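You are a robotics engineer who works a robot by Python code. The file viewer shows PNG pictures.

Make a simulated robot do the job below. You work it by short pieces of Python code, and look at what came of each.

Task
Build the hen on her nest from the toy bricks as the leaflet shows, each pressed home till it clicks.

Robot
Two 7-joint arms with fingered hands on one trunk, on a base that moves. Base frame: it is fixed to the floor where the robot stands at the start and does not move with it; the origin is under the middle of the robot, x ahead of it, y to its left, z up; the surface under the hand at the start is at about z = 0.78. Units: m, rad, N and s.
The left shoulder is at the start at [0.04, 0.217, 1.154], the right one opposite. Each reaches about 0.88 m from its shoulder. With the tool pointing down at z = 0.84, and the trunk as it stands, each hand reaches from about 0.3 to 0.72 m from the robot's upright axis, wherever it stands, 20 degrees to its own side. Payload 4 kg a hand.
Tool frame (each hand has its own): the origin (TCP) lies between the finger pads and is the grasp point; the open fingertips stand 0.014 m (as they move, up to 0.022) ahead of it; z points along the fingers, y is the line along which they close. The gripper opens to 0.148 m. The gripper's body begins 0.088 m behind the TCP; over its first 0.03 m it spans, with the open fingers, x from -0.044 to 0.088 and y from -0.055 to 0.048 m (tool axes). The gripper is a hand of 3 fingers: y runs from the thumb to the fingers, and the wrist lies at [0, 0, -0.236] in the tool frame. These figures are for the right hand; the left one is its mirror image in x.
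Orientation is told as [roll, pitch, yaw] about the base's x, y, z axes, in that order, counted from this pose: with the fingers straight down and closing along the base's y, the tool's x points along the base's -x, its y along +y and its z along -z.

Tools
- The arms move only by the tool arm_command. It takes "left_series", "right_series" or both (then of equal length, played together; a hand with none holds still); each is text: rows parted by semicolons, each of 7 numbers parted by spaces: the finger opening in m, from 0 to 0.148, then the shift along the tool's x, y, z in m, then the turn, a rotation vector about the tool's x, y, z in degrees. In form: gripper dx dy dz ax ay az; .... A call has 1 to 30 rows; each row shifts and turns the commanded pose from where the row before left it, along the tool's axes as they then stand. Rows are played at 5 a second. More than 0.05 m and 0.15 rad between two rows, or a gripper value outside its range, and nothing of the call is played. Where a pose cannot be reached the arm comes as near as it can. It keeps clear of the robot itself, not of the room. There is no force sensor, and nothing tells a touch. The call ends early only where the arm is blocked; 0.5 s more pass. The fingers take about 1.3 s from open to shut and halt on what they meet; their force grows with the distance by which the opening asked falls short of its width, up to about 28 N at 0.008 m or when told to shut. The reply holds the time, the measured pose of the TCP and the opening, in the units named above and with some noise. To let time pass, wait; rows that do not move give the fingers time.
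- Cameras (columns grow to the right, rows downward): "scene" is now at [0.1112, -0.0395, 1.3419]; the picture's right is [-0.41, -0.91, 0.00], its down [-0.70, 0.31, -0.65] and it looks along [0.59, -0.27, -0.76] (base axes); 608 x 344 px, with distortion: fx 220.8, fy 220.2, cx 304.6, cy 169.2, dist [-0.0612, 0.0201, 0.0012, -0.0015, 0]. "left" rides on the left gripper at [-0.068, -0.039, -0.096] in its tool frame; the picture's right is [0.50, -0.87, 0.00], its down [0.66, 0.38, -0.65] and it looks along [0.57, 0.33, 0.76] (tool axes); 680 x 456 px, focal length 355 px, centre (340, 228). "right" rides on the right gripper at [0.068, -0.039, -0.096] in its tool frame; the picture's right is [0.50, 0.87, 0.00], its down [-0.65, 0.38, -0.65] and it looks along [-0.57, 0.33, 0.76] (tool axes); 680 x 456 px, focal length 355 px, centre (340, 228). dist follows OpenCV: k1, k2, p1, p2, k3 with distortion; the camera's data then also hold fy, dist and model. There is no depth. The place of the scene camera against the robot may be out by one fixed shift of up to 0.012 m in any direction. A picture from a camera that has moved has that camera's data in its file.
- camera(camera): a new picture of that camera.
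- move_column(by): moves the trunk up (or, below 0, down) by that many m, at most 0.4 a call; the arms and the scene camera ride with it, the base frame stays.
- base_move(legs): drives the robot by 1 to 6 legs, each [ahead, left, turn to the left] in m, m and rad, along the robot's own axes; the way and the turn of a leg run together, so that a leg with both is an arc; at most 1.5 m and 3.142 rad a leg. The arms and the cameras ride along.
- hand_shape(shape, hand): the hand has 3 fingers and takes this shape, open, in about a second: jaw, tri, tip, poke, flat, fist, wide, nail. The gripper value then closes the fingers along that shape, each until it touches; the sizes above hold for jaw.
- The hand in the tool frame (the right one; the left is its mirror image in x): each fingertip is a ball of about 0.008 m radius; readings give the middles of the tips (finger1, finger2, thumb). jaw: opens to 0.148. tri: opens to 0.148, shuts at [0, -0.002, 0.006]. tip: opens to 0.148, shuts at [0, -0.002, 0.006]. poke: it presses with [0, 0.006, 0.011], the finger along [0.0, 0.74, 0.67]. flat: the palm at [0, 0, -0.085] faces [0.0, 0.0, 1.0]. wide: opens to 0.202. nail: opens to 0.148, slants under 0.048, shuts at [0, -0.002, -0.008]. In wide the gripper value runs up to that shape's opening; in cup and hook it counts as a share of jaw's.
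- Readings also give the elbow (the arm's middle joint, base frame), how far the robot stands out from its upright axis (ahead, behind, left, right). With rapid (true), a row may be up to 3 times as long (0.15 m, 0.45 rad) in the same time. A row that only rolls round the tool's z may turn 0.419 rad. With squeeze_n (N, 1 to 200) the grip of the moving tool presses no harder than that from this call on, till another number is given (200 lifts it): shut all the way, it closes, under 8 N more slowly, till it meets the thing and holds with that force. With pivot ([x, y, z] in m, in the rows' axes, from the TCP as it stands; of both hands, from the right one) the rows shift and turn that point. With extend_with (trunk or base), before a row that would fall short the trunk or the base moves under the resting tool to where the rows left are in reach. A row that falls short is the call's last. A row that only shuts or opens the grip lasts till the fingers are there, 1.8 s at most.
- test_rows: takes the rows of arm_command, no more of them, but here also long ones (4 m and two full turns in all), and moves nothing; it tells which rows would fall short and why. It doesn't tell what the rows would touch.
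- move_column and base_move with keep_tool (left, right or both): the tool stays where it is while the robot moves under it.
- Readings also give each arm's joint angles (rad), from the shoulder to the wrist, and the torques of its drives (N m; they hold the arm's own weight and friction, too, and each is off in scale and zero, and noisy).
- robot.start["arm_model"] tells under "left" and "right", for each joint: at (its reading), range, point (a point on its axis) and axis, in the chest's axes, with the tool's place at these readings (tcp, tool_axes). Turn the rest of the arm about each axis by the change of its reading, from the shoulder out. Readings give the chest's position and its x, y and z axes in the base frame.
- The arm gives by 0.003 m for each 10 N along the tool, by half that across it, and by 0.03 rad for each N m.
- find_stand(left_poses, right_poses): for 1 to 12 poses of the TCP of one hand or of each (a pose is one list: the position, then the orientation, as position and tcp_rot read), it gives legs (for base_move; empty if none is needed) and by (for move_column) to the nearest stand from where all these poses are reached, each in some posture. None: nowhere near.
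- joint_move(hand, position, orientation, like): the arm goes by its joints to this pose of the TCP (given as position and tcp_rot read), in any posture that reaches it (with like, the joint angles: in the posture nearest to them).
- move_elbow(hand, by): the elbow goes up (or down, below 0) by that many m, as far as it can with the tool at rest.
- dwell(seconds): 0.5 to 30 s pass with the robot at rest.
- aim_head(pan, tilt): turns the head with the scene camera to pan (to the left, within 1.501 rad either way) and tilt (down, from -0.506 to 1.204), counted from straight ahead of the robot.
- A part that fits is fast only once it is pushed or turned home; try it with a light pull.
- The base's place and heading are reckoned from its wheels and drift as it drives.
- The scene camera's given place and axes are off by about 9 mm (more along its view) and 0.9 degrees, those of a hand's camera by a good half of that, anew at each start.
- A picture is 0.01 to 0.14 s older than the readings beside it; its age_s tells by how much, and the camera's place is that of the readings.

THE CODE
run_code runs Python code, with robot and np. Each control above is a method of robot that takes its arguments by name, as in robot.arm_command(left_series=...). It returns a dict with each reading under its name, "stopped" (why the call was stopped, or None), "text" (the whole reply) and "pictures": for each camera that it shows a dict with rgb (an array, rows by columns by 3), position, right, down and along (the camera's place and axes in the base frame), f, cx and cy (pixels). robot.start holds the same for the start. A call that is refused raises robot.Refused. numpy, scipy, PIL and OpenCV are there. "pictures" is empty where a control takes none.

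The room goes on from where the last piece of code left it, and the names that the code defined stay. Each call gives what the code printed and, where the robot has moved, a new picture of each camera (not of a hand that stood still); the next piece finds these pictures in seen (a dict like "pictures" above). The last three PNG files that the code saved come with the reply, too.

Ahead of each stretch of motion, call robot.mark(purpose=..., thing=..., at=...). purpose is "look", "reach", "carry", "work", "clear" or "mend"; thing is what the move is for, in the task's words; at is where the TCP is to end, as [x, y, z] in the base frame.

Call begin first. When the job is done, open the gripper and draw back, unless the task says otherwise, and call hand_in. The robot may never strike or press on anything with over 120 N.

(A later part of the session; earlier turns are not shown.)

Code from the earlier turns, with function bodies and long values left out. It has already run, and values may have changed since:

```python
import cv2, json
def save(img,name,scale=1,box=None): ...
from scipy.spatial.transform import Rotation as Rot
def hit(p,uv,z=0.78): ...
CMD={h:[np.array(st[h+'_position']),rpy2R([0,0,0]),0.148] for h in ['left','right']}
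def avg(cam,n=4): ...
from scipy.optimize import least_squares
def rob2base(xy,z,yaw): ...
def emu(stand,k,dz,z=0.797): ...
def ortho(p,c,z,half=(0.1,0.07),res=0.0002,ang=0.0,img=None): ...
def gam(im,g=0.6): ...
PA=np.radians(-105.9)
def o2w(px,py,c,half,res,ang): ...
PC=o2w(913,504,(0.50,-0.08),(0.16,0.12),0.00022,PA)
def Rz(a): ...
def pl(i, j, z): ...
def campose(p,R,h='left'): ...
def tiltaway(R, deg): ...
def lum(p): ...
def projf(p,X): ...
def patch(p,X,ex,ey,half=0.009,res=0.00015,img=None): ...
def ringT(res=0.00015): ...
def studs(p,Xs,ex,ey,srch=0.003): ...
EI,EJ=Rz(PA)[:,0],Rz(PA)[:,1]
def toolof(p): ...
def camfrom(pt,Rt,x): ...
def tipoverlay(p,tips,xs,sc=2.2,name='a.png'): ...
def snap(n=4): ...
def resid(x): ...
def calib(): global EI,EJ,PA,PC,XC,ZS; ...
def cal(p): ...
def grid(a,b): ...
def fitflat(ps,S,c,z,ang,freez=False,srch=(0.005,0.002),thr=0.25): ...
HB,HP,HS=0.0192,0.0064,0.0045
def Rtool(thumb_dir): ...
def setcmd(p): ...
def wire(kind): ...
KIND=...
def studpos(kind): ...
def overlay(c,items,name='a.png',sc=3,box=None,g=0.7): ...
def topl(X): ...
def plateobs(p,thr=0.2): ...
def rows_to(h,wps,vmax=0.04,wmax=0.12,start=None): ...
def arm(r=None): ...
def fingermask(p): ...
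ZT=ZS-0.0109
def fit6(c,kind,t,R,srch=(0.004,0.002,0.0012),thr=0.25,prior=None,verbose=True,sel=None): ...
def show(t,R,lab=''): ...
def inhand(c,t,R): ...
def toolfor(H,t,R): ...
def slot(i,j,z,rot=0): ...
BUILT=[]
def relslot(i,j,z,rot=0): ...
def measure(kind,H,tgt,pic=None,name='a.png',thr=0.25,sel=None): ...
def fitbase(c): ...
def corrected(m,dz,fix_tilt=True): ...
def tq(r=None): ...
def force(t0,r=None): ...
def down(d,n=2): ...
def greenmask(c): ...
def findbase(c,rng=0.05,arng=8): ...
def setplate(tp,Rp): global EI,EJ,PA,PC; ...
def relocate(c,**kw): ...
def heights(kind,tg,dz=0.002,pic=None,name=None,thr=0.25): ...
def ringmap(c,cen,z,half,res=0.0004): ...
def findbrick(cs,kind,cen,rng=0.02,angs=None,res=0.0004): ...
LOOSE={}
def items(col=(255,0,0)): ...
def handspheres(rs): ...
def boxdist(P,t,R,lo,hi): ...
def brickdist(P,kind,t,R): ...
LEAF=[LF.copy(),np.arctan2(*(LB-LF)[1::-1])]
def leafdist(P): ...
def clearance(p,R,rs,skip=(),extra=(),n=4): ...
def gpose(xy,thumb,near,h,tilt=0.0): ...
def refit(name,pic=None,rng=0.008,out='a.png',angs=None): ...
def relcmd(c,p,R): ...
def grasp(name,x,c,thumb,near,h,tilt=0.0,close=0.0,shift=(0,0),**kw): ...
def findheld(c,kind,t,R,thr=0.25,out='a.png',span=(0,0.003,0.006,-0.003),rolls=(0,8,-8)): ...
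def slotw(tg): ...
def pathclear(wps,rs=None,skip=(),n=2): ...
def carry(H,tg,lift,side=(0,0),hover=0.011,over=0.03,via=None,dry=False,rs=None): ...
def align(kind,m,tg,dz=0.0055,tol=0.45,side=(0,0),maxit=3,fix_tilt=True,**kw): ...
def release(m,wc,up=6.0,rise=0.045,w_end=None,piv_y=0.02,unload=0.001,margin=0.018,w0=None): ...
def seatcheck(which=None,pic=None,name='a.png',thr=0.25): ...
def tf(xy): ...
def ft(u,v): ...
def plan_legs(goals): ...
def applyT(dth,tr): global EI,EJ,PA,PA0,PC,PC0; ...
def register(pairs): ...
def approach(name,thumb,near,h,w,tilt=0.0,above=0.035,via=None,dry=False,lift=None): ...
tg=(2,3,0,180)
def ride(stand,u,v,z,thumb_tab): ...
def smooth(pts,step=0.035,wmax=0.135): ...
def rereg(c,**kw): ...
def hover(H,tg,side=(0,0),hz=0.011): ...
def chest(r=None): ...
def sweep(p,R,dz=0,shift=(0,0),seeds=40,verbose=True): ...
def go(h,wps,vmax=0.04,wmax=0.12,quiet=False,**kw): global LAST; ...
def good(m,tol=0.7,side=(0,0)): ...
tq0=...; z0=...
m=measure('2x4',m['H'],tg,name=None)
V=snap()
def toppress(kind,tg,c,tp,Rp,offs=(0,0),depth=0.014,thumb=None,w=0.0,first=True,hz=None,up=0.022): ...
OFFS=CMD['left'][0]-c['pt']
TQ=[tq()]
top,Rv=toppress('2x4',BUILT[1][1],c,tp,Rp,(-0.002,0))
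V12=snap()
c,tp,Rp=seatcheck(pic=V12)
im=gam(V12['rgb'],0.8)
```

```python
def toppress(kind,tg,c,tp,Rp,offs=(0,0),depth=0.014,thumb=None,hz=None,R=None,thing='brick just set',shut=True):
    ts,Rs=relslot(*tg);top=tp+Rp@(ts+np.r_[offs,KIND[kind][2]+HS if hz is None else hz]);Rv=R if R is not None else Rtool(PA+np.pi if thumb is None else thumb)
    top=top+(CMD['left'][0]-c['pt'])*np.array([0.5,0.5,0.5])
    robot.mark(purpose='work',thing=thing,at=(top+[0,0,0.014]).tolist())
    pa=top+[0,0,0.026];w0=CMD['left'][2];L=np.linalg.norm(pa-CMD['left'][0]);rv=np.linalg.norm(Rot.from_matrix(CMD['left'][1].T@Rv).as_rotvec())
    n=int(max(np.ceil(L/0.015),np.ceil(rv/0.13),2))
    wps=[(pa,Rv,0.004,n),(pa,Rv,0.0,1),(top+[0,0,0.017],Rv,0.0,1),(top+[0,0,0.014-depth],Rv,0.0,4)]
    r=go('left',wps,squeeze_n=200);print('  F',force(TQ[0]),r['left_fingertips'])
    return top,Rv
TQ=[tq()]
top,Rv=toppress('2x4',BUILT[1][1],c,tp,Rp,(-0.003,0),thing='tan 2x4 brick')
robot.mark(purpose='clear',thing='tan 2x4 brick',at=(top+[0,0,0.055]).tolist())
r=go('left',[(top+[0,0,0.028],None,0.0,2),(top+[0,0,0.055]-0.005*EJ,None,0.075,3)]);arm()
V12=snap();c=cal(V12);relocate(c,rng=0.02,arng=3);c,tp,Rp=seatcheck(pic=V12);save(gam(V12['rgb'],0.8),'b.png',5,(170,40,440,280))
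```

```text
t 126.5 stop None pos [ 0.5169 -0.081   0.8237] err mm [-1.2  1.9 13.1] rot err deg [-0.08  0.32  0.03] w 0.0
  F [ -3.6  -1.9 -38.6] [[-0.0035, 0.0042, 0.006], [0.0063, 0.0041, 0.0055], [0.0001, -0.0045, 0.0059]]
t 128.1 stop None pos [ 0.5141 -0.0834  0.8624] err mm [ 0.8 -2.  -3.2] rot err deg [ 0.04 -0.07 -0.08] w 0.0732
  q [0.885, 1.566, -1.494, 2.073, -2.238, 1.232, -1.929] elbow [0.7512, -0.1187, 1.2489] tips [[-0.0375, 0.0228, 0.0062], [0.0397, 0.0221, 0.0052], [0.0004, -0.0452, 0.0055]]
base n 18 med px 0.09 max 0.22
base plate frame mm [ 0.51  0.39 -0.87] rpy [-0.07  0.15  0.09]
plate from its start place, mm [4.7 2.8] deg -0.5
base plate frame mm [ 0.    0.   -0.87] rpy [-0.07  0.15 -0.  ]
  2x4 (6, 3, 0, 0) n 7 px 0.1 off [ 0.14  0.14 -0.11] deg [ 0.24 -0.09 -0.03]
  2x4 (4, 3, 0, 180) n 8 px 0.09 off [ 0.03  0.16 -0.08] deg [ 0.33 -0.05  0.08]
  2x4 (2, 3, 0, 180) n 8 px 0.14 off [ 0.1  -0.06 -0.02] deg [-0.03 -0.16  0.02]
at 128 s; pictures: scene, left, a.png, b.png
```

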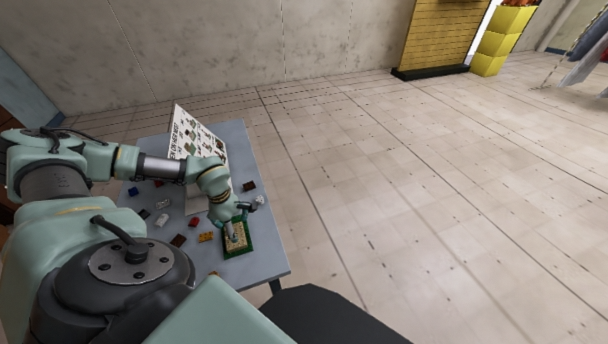

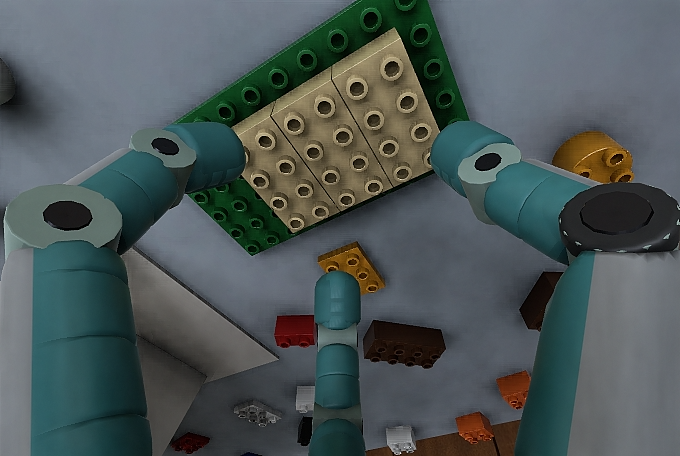

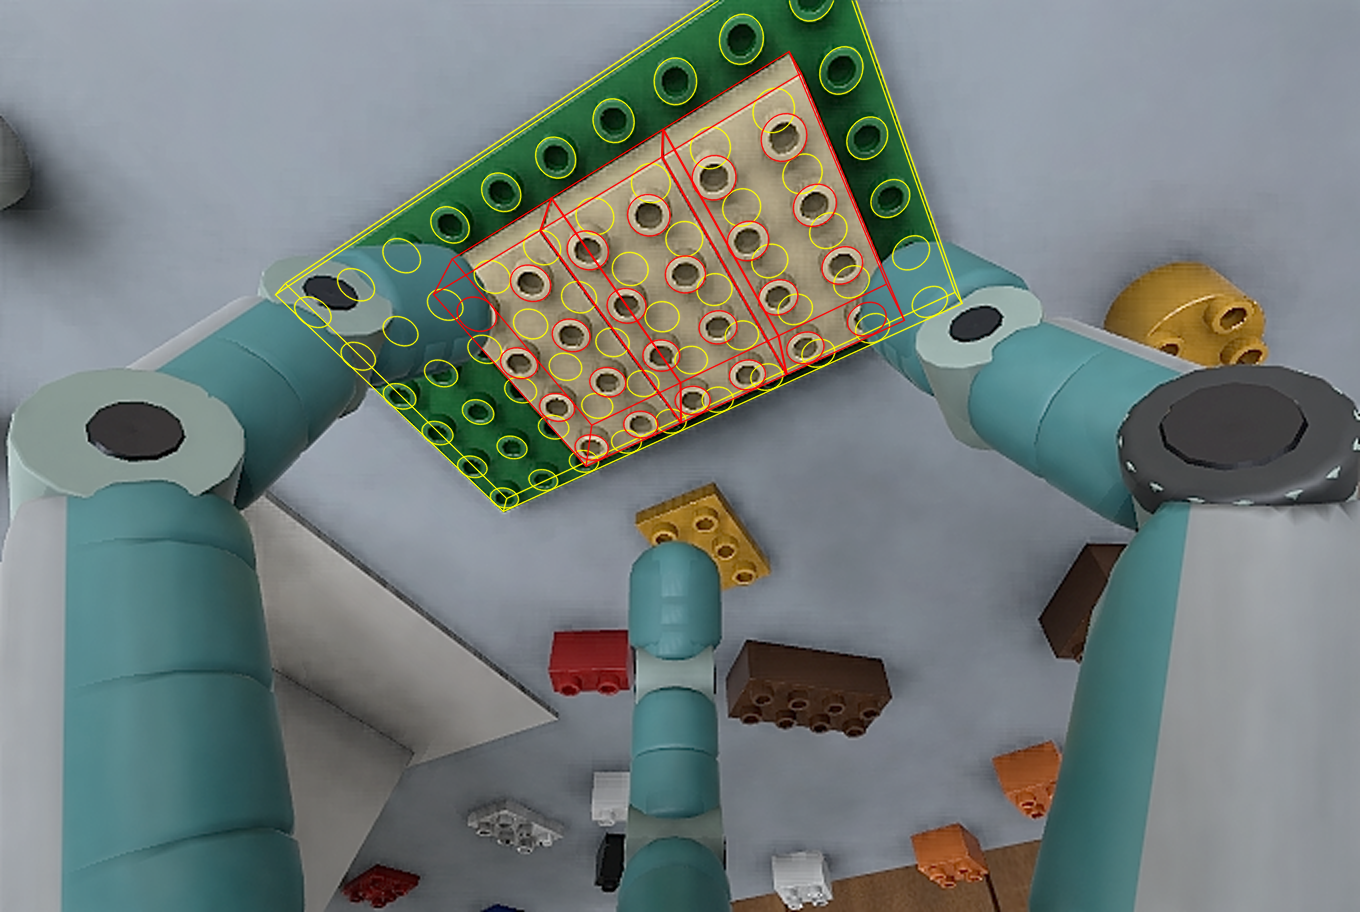

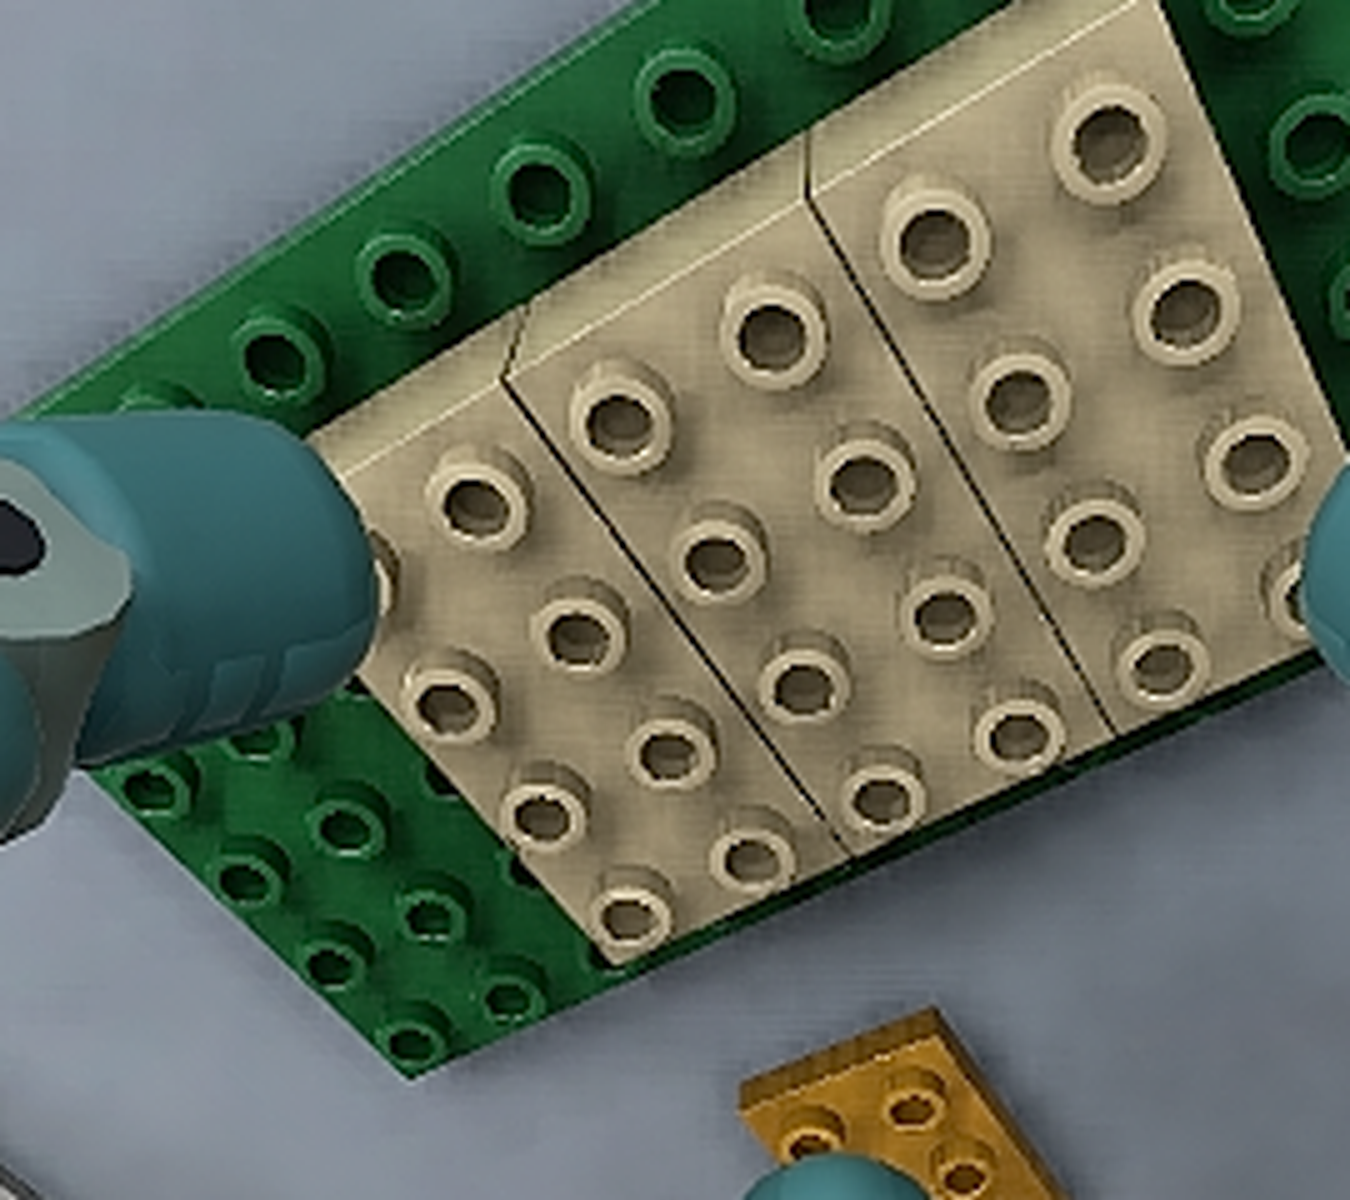

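```python
def structstuds():
    """visible-in-principle stud tops of plate and built bricks, plate frame"""
    parts=[('base',np.zeros(3),np.eye(3))]+[(k,*relslot(*t)) for k,t in BUILT];S=[]
    for n,(k,t,R) in enumerate(parts):
        for s in studpos(k)@R.T+t:
            if all(brickdist((s-[0,0,0.001])[None],k2,t2,R2)[0]>0 for m_,(k2,t2,R2) in enumerate(parts) if m_!=n): S.append(s)
    return np.array(S),parts
def visible(c,P,solids,rs=None):
    ring=np.array([[0,0,0],[.004,0,0],[-.004,0,0],[0,.004,0],[0,-.004,0]]);Q=(P[:,None]+ring).reshape(-1,3)
    v=c['position']-Q;L=np.linalg.norm(v,axis=1,keepdims=True);v/=L;ts=np.arange(0.003,0.16,0.003)
    X=(Q[:,None]+v[:,None]*ts[None,:,None]).reshape(-1,3);occ=np.zeros(len(X),bool)
    for k,t,R in solids:
        a,b,h,sl=KIND[k];q=(X-t)@R;ins=(abs(q[:,0])<a*.008)&(abs(q[:,1])<b*.008)&(q[:,2]>0)&(q[:,2]<h+(0.003 if sl!='slope' else 0))
        if sl=='slope':ins&=(q[:,0]+q[:,2]<h)
        if k!='base':occ|=ins
    vis=~occ.reshape(len(P),-1).any(1)
    fm=cv2.dilate(fingermask(c),np.ones((5,5),np.uint8));uv=projf(c,Q).round().astype(int);inside=(uv[:,0]>=0)&(uv[:,0]<680)&(uv[:,1]>=0)&(uv[:,1]<456)
    bad=~inside;bad[inside]=fm[uv[inside,1],uv[inside,0]]>0
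    return vis&~bad.reshape(len(P),-1).any(1)
HELD=[None]
def fitbase(c,t=None,R=None,srch=(0.003,0.0012),verbose=False):
    t=np.r_[PC,ZT] if t is None else t;R=Rz(PA) if R is None else R;t_0,R_0=t.copy(),R.copy()
    S,parts=structstuds();sol=[(k,t+R@a,R@b) for k,a,b in parts]+([HELD[0]] if HELD[0] else [])
    S=S[visible(c,S@R.T+t,sol)]
    for sr in srch:
        o=studs(c,S@R.T+t,R[:,0],R[:,1],sr);m=o[:,2]>0.3
        if m.sum()<4: print('!! structure: few studs',m.sum());return t,R
        def T(y): return t+y[:3],Rot.from_rotvec(y[3:]).as_matrix()@R
        def f(y):
            tn,Rn=T(y);return np.r_[(projf(c,S[m]@Rn.T+tn)-o[m,:2]).ravel(),(tn[2]-ZT)/0.001*0.1,Rn[:2,2]/0.002*0.1,y[:2]/0.1]
        s=least_squares(f,np.zeros(6),x_scale=[.001]*3+[.03]*3,loss='cauchy',f_scale=0.3);t,R=T(s.x)
    e=np.hypot(*s.fun[:-5].reshape(-1,2).T)
    if verbose or np.median(e)>0.2 or m.sum()<8: print('  structure n',m.sum(),'of',len(S),'med px',np.median(e).round(2),'max',e.max().round(2))
    return t,R
tp,Rp=fitbase(c,verbose=True);show(tp,Rp);setplate(tp,Rp)
S13=avg('scene',6);save(S13['rgb'],'b.png',8,(200,160,300,270))
e0=hit(S13,(259.5,200),ZT+0.012)[0];b0=hit(S13,(248.5,186),ZT+0.012)[0];print(LOOSE['egg'][1]-e0[:2]);LOOSE['brown3']=['2x3',b0[:2]+LOOSE['egg'][1]-e0[:2],LEAF[1]+np.pi/2];print(tf(LOOSE['brown3'][1]))
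robot.mark(purpose='reach',thing='brown 2x3 brick',at=[*LOOSE['brown1'][1],0.80])
if approach('brown1',LOOSE['brown1'][2]+np.pi/2,0.008,0.015,0.06):
    x,c,scv=refit('brown1')
```

```text
structure n 38 of 38 med px 0.08 max 0.24
 plate frame mm [ 0.    0.02 -0.87] rpy [0.01 0.17 0.01]
[ 0.0104 -0.0068]
[-0.0708 -0.0576]
8 rows [(24.7, 'brown1', 'f1', 7), (30.7, 'brown1', 'f2', 6)] at grip [(11.7, 'white1', 'f2'), (38.8, 'brown24', 'f1'), (46.1, 'yelr', 'th')]
every row is in reach
t 130.3 stop None pos [ 0.7314 -0.0639  0.8364] err mm [ 1.2 -1.4  0.8] rot err deg [ 0.15 -0.1   0.24] w 0.0593
  q [1.007, 1.962, -2.142, 2.164, -2.365, 0.674, -0.892] elbow [0.8707, -0.061, 1.3147] tips [[-0.0337, 0.019, 0.0057], [0.032, 0.0187, 0.0058], [-0.0003, -0.0381, 0.0061]]
fit [ 0.7349 -0.0699  0.8024] 40.18 n [6] rms px 0.07
brown1 score 0.49 moved mm [-0.4 -1.2] deg 0.4 dz -0.9
at 130 s; pictures: scene, left, b.png, a.png
```

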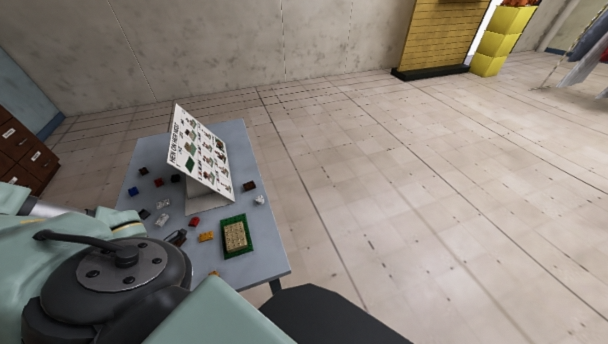

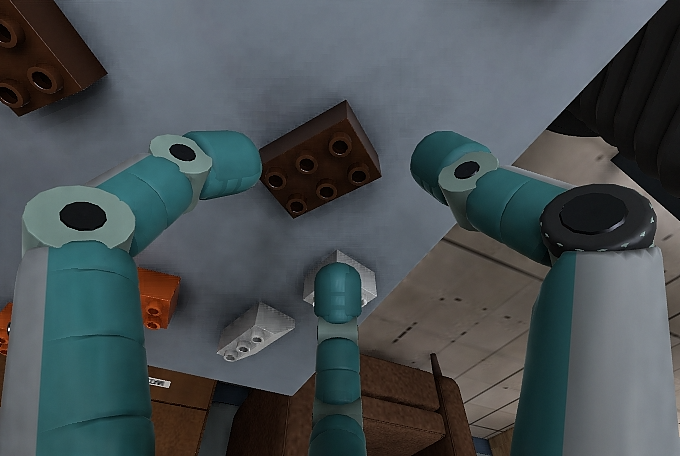

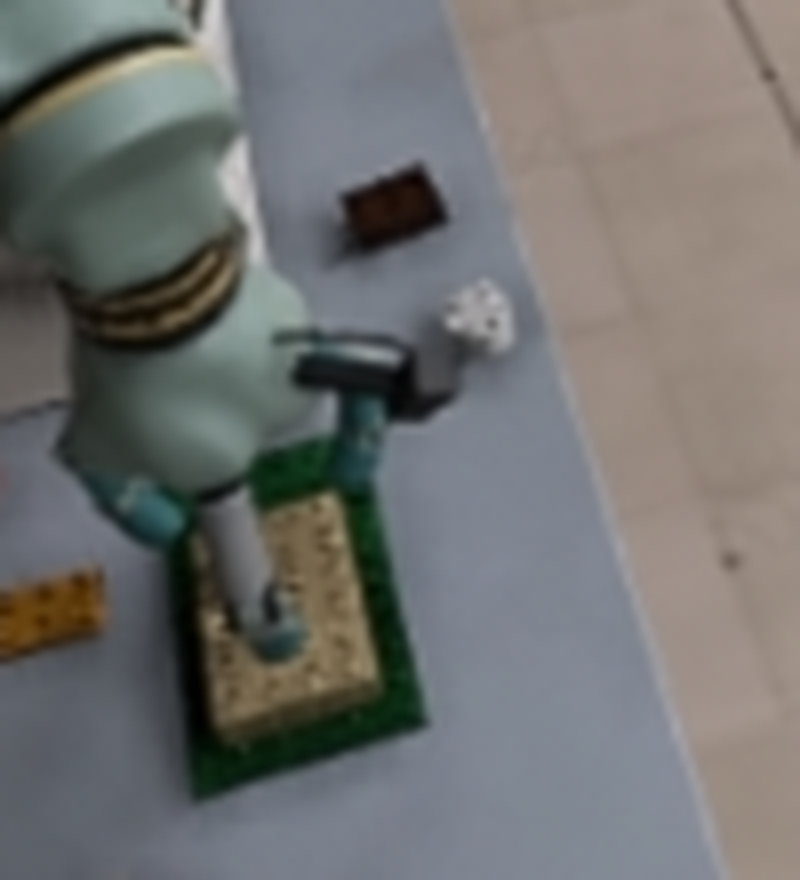

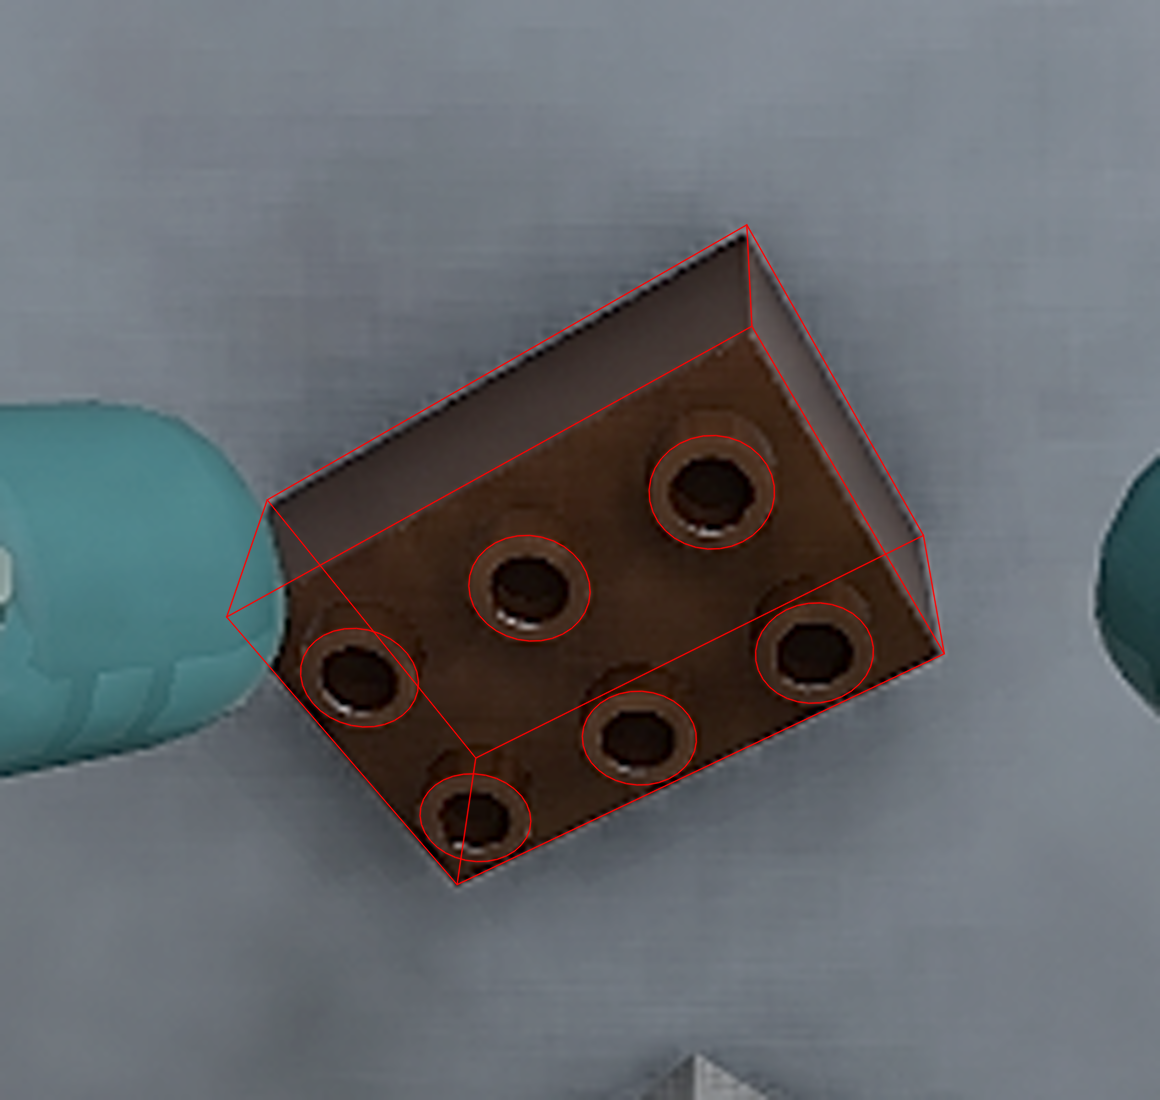

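```python
pic,c,t,R=grasp('brown1',x,c,x[3]+np.pi/2,0.008,0.015,squeeze_n=200)
H=findheld(c,'2x3',t,R,span=(0,-0.003,0.003,0.006,-0.006))
```

```text
t 133.0 stop None pos [ 0.7307 -0.0652  0.8012] err mm [ 0.7 -1.2  0.9] rot err deg [ 0.15  0.06 -0.14] w 0.03
  q [1.091, 1.874, -2.304, 2.082, -2.459, 0.586, -0.754] elbow [0.8564, -0.0726, 1.2913] tips [[-0.0208, 0.0125, 0.004], [0.0206, 0.0115, 0.0052], [-0.0002, -0.0159, 0.0034]]
held: n 6 max px 0.14 in hand [ 0.2 12.6 19.2] tilt [0.  0.8]
at 133 s; pictures: scene, left, a.png
```

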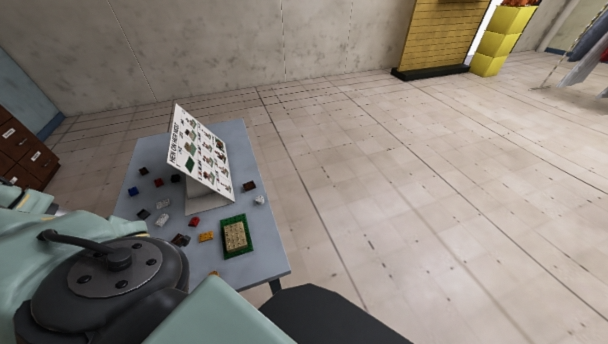

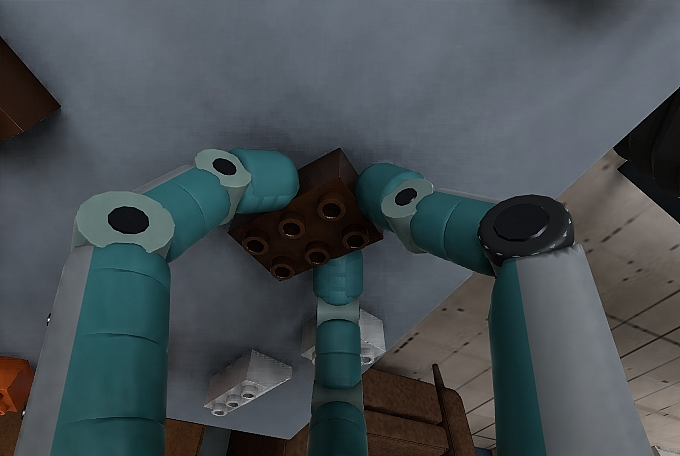

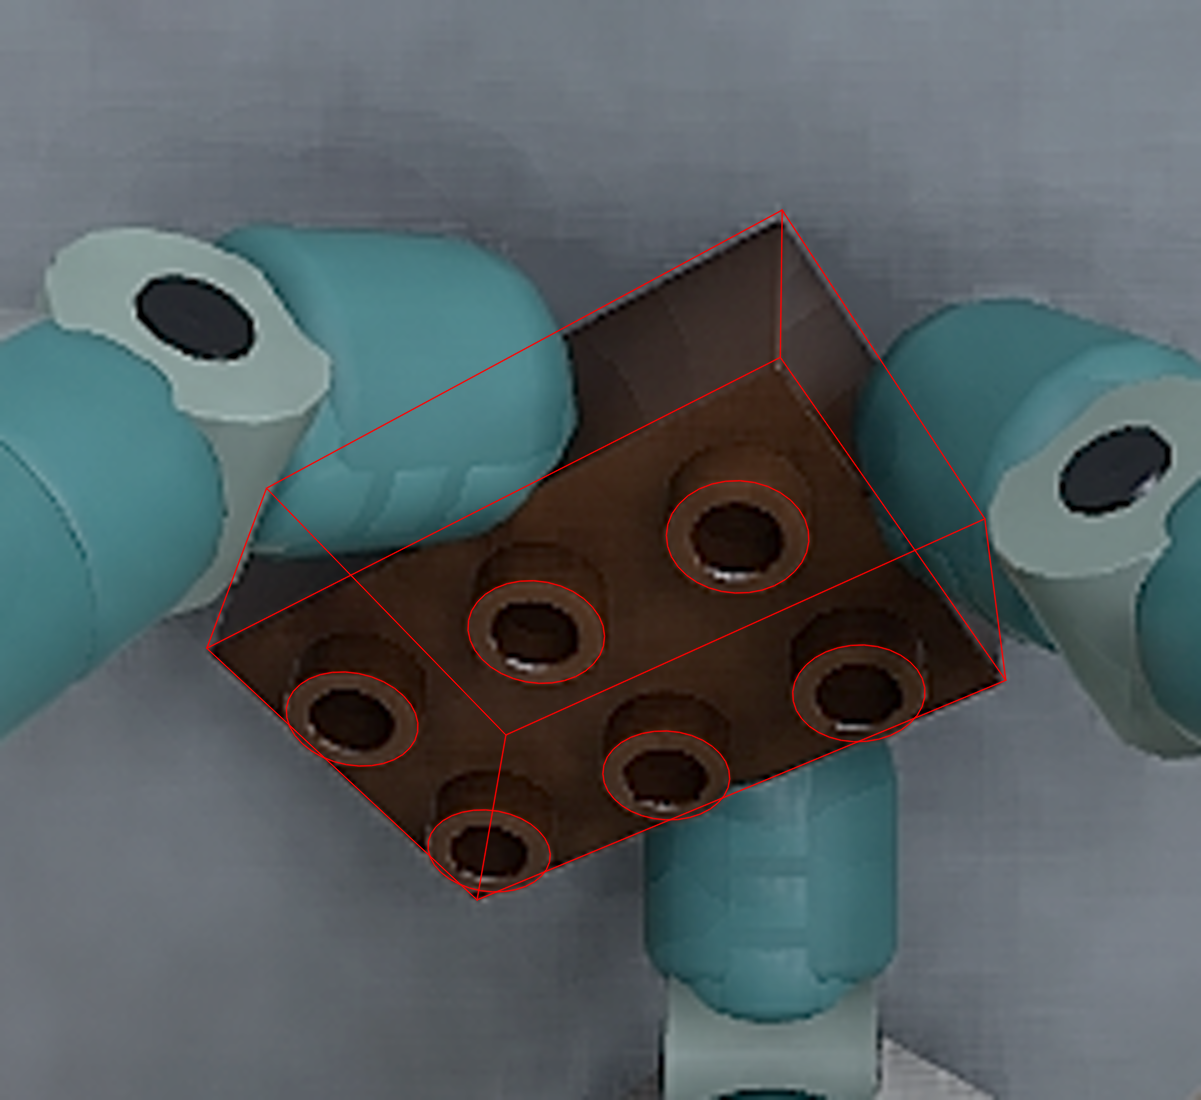

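```python
def measure(kind,H,tgt,pic=None,name='a.png',thr=0.25,fit=None):
    p=pic or snap();c=cal(p)
    tb,Rb,q=(fit or fit6)(c,kind,c['pt']+c['Rt']@H[0],c['Rt']@H[1],thr=thr,verbose=False)
    HELD[0]=(kind,tb,Rb);tp,Rp=fitbase(c);HELD[0]=None
    ts,Rs=relslot(*tgt);tt,Rtg=tp+Rp@ts,Rp@Rs
    e=Rp.T@(tb-tt)*1000;er=np.degrees(Rp.T@Rot.from_matrix(Rb@Rtg.T).as_rotvec());Hn=inhand(c,tb,Rb)
    print('OFF mm',e.round(2),'deg',er.round(2),'| n',None if q is None else (int(q[0].sum()),float(q[1].max().round(2))),'in hand',(Hn[0]*1000).round(1),'| base',topl(tp)[:2].round(1),round((tp[2]-ZT)*1000,1),np.degrees(Rot.from_matrix(Rp@Rz(PA).T).as_rotvec()).round(2))
    if name: overlay(c,[('base',tp,Rp,(255,255,0)),(kind,tb,Rb,(255,0,0))],name,sc=3,box=(110,40,570,380))
    return dict(c=c,tb=tb,Rb=Rb,tt=tt,Rtg=Rtg,H=Hn,e=e,er=er,tp=tp,Rp=Rp,p=p,q=q)
def seat(kind,m,tg,thing,side=(0,0),tol=0.38,depth=0.003,**kw):
    global tq0,z0
    m,ok=align(kind,m,tg,dz=0.0053,side=side,tol=tol,maxit=4,**kw)
    if not ok: print('not aligned');return m,False
    tq0=tq();TQ[0]=tq0;z0=CMD['left'][0][2]-m['e'][2]/1000
    robot.mark(purpose='work',thing=thing,at=[*CMD['left'][0][:2],z0])
    down(depth,3);m=measure(kind,m['H'],tg,**kw)
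    return m,m['e'][2]<3.7
tg=(5.5,3,19.2,90);LOOSE.pop('brown1')
robot.mark(purpose='carry',thing='brown 2x3 brick',at=toolfor(H,*slotw(tg))[0].tolist())
if carry(H,tg,0.045,hover=0.009,over=0.025,rs=[0.024,0.024,0.016]):
    m=measure('2x3',H,tg,name=None);m,ok=seat('2x3',m,tg,'brown 2x3 brick');print(ok)
```

```text
11 rows [(8.8, "('2x4', (6, 3, 0, 0))", 'f1', 9), (8.9, "('2x4', (4, 3, 0, 180))", 'th', 9)] end [(-0.2, "('2x4', (6, 3, 0, 0))", 'f1'), (0.3, "('2x4', (4, 3, 0, 180))", 'th'), (8.2, "('2x4', (2, 3, 0, 180))", 'th')]
every row is in reach
t 135.9 stop None pos [ 0.5151 -0.0976  0.8316] err mm [ 1.  -1.1 -1.6] rot err deg [0.16 0.26 0.23] w 0.0291
  q [0.838, 1.525, -1.531, 1.983, -2.243, 1.117, -1.922] elbow [0.7417, -0.1211, 1.2351] tips [[-0.0208, 0.0125, 0.004], [0.0197, 0.0125, 0.0049], [0.0001, -0.0135, 0.0041]]
OFF mm [0.98 0.07 7.61] deg [-0.55  1.22  0.07] | n (6, 0.09) in hand [ 0.1 14.2 19.2] | base [ 0.3 -0.8] 0.9 [ 0.01 -0.07  0.03]
OFF mm [ 0.38 -0.71  5.89] deg [ 0.14 -0.25 -0.16] | n (6, 0.2) in hand [ 0.1 14.3 19.2] | base [ 0.5 -0.3] -0.0 [ 0.02 -0.05 -0.03]
OFF mm [-0.55 -0.53  5.68] deg [ 0.05 -0.64 -0.53] | n (6, 0.11) in hand [-0.1 14.4 19.1] | base [0.6 0.5] -0.4 [ 0.04 -0.01  0.01]
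OFF mm [0.36 0.61 4.91] deg [0.18 0.08 0.32] | n (6, 0.11) in hand [-0.1 14.4 19. ] | base [-0.4  0.6] -0.5 [-0.04 -0.03 -0.07]
OFF mm [0.3  0.49 5.47] deg [ 0.14 -0.05  0.19] | n (6, 0.1) in hand [-0.  14.5 19.1] | base [0.6 0.4] 0.6 [-0.04 -0.02 -0.  ]
not aligned
False
at 139 s; pictures: scene, left
```

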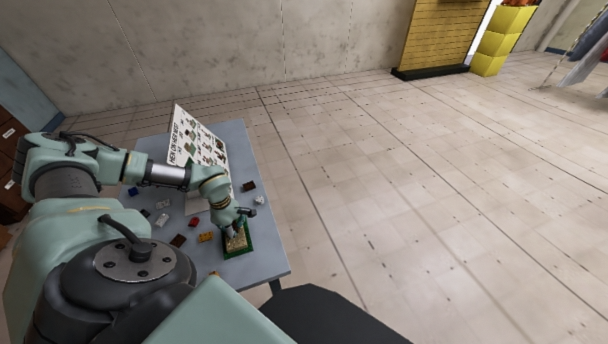

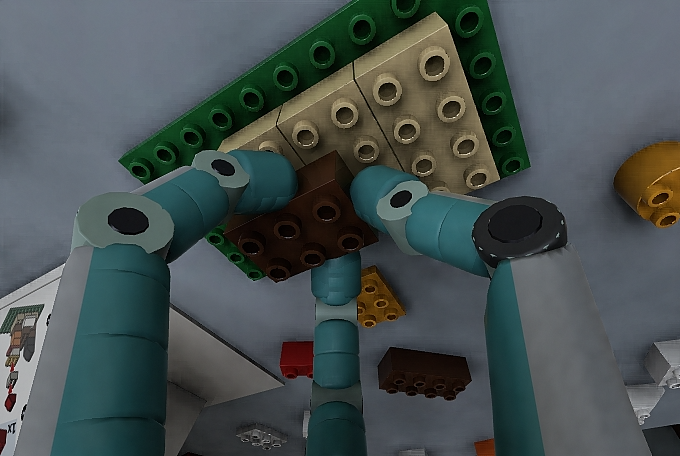

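```python
tq0=tq();TQ[0]=tq0;z0=CMD['left'][0][2]-m['e'][2]/1000
robot.mark(purpose='work',thing='brown 2x3 brick',at=[*CMD['left'][0][:2],z0])
def slidein(m,zc=0.0028,gain=1.3):
    p=CMD['left'][0].copy();dl=-Rz(PA)@np.r_[m['e'][:2],0]/1000
    p1=p+dl*0.5;p1[2]=z0+0.004;p2=p+dl*gain;p2[2]=z0+zc
    go('left',[(p1,None,None,1),(p2,None,None,1)],quiet=True);print('  F',force(tq0))
slidein(m);m=measure('2x3',m['H'],tg,name=None)
```

```text
F [-1.8  0.6 -6. ]
OFF mm [0.15 0.01 3.62] deg [ 0.19 -0.45 -0.03] | n (6, 0.04) in hand [-0.  14.5 19. ] | base [0.6 0.6] 0.1 [-0.03 -0.13  0.02]
at 140 s; pictures: scene
```

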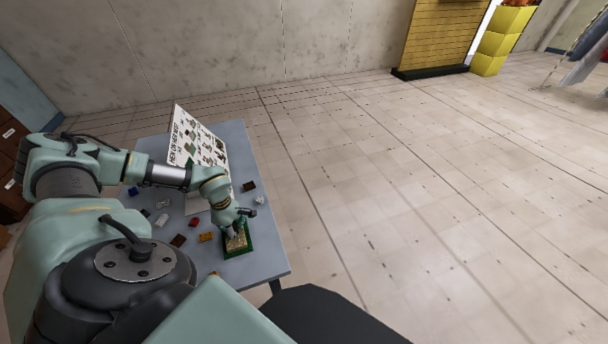

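```python
down(0.011,5);m=measure('2x3',m['H'],tg)
```

```text
t 141.6 stop None pos [ 0.516  -0.0938  0.8212] err mm [1.6 1.  7.5] rot err deg [-0.17 -0.03 -0.07] w 0.031
  F [ -5.8  -1.2 -26. ] [ 2.36  4.65  1.77  0.49 -0.46 -0.93 -0.04] [[-0.0195, 0.0105, 0.0029], [0.0195, 0.0101, 0.0041], [0.0005, -0.0131, 0.0032]]
OFF mm [-0.01 -0.3   1.89] deg [-0.16 -4.07  0.05] | n (6, 0.12) in hand [ 0.  15.6 15.4] | base [1.2 0.4] 0.3 [-0.02 -0.1  -0.  ]
at 142 s; pictures: scene, left, a.png
```

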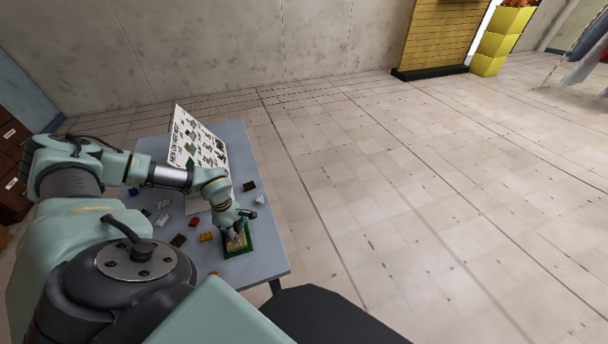

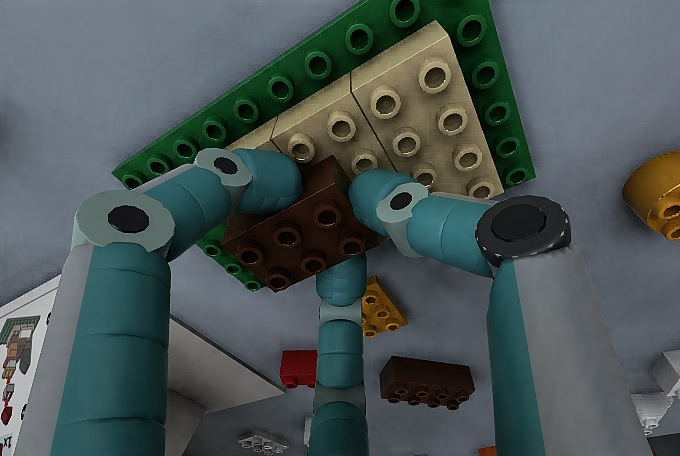

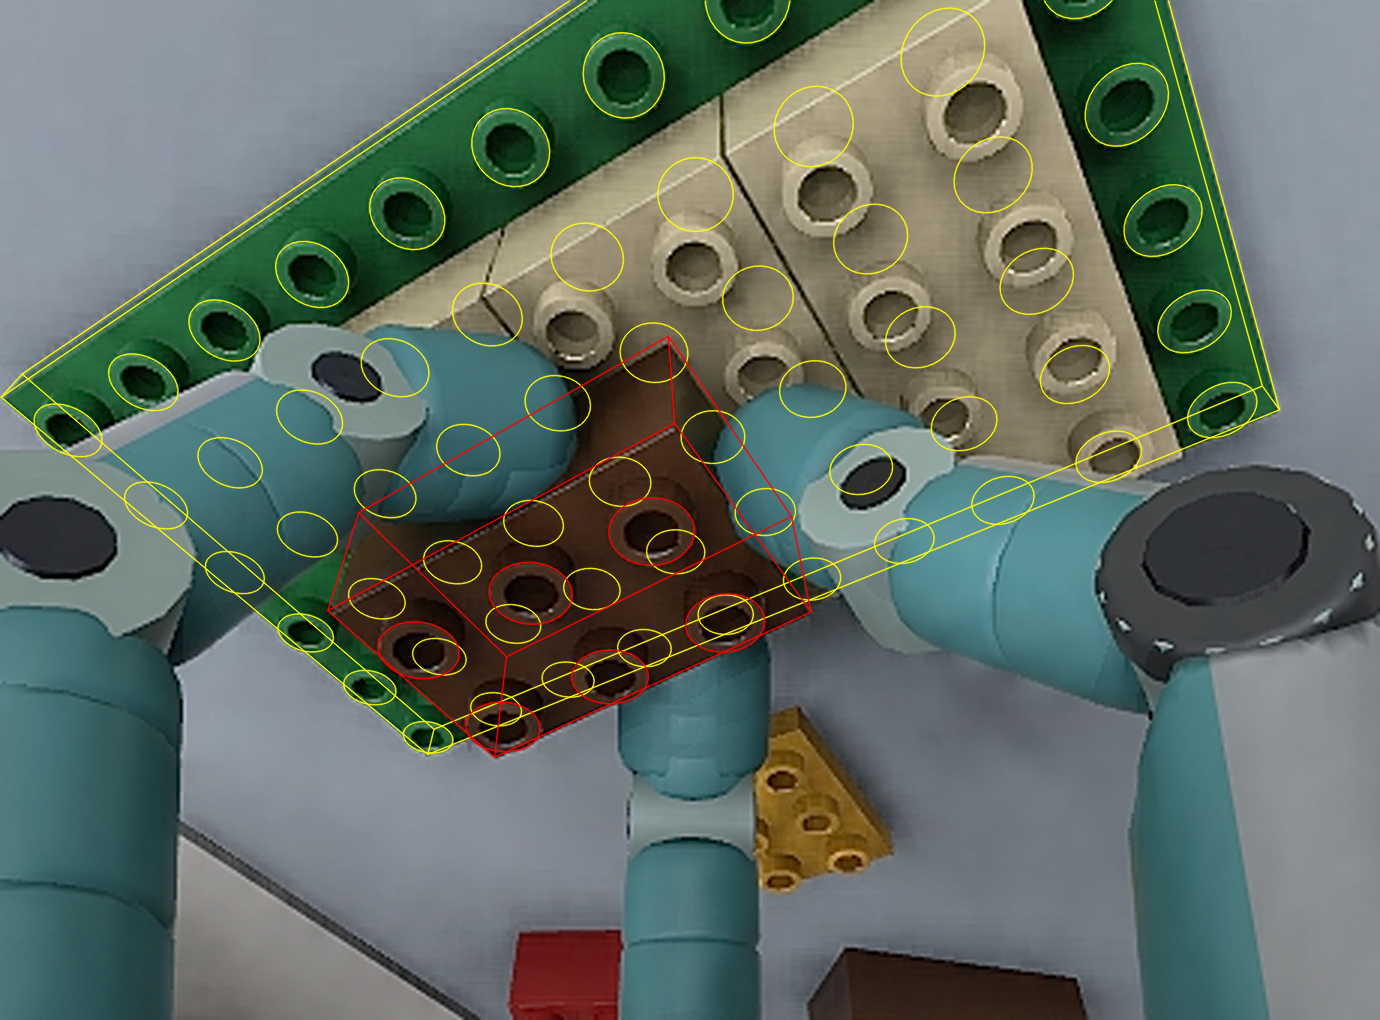

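```python
BUILT.append(('2x3',tg))
robot.mark(purpose='clear',thing='brown 2x3 brick',at=(m['c']['pt']+[0,0,0.03]).tolist())
release(m,0.036,up=2,unload=0.0025,piv_y=0.012,rise=0.034,w_end=0.04,margin=0.016)
def look(which=None,pic=None,name='a.png',rng=0.012,skiplast=True):
    p=pic or snap();c=cal(p);last=BUILT.pop() if skiplast else None
    try:
        S,parts=structstuds()
        if last: HELD[0]=(last[0],*slotw(last[1]))
        best=None
        for dx,dy in [(0,0),(4,0),(-4,0),(0,4),(0,-4),(8,0),(-8,0)]:
            import io,contextlib
            with contextlib.redirect_stdout(io.StringIO()): t,R=fitbase(c,np.r_[PC,ZT]+Rz(PA)@[dx/1000,dy/1000,0])
            o=studs(c,S@R.T+t,R[:,0],R[:,1],0.0008);n=(o[:,2]>0.3).sum()
            if best is None or n>best[0]:best=(n,t,R)
            if dx==0 and dy==0 and n>=12:break
        n,tp,Rp=best
    finally:
        HELD[0]=None
        if last:BUILT.append(last)
    show(tp,Rp,'structure n %d'%n);setplate(tp,Rp);it=[('base',tp,Rp,(255,255,0))];out={}
    for k in (which or [len(BUILT)-1]):
        kind,tg_=BUILT[k];ts,Rs=relslot(*tg_);tb,Rb,q=FIT(kind)(c,kind,tp+Rp@(ts+[0,0,0.001]),Rp@Rs,srch=(0.003,0.0015),verbose=False)
        if q is not None:
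            out[k]=((Rp.T@(tb-tp)-ts)*1000,Rot.from_matrix(Rp.T@Rb@Rs.T).as_rotvec(degrees=True))
            print(' ',kind,tg_,'n',q[0].sum(),'px',q[1].max().round(2),'off',out[k][0].round(2),'deg',out[k][1].round(2))
        it.append((kind,tp+Rp@ts,Rp@Rs,(255,0,0)))
    if name: overlay(c,it,name,sc=3,box=(110,0,570,340))
    return c,tp,Rp,out
FIT=lambda kind:fit6
c,tp,Rp,o=look()
```

```text
t 143.8 stop None pos [ 0.5163 -0.0931  0.8591] err mm [ 2.   2.  -0.5] rot err deg [ 0.23 -0.04 -0.18] w 0.0423
  q [0.867, 1.56, -1.475, 1.998, -2.15, 1.215, -2.039] elbow [0.7499, -0.1202, 1.2486] tips [[-0.0265, 0.0152, 0.0053], [0.0242, 0.0138, 0.0057], [0.0003, -0.0287, 0.0065]]
structure n 31 plate frame mm [-0.32 -1.07  0.38] rpy [-0.01 -0.02  0.08]
  2x3 (5.5, 3, 19.2, 90) n 5 px 0.09 off [ 0.04 -0.22  1.92] deg [-0.07 -4.1   0.08]
at 144 s; pictures: scene, left, a.png
```

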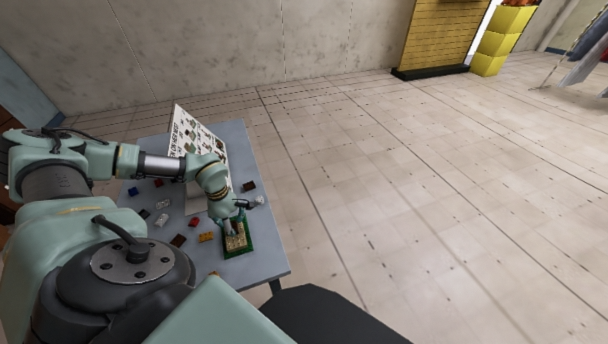

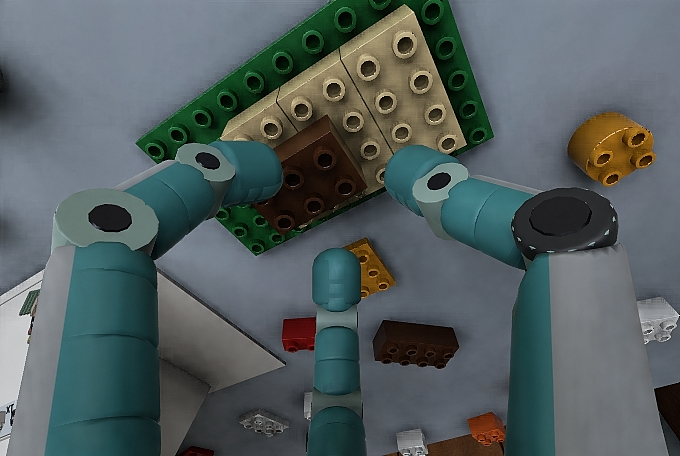

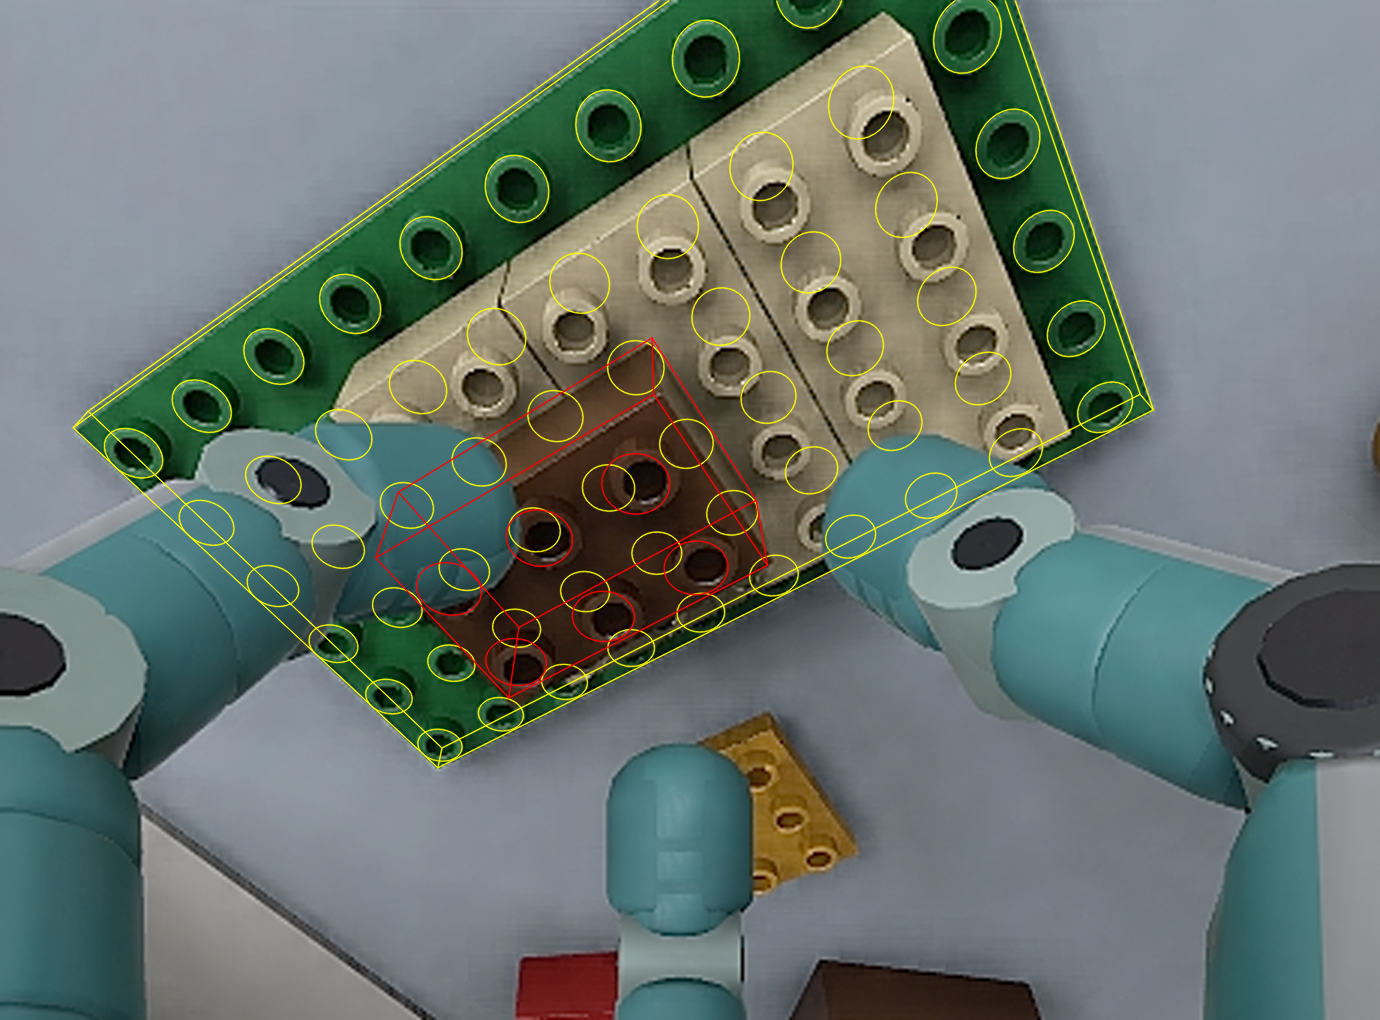

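```python
def rise(top,w,thing,z=0.055,side=(0,0),R=None):
    p=top+[0,0,z]+Rz(PA)@np.r_[side,0];robot.mark(purpose='clear',thing=thing,at=p.tolist())
    r=go('left',[(top+[0,0,0.028],None,0.0,2),(p,R,w,3)],quiet=True);arm()
TQ[0]=tq()
top,Rv=toppress('2x3',tg,c,tp,Rp,(0.004,0),thing='brown 2x3 brick')
rise(top,0.065,'brown 2x3 brick',side=(0.01,-0.005))
c,tp,Rp,o=look()
```

```text
t 147.0 stop None pos [ 0.5089 -0.1119  0.8415] err mm [ 0.7  1.5 12.2] rot err deg [-0.12  0.21  0.14] w 0.0
  F [ -5.1  -1.8 -30.7] [[-0.0043, 0.0058, 0.0063], [0.0052, 0.0062, 0.0062], [-0.0005, -0.0028, 0.004]]
  q [0.897, 1.571, -1.407, 1.955, -2.14, 1.297, -2.107] elbow [0.75, -0.117, 1.2494] tips [[-0.035, 0.0199, 0.0059], [0.0348, 0.0199, 0.0065], [-0.0002, -0.0397, 0.006]]
structure n 38 plate frame mm [ 1.51 -0.02  0.62] rpy [ 0.02  0.04 -0.03]
  2x3 (5.5, 3, 19.2, 90) n 6 px 0.1 off [ 0.01 -0.05  0.13] deg [ 0.1  -0.01 -0.1 ]
at 149 s; pictures: scene, left, a.png
```

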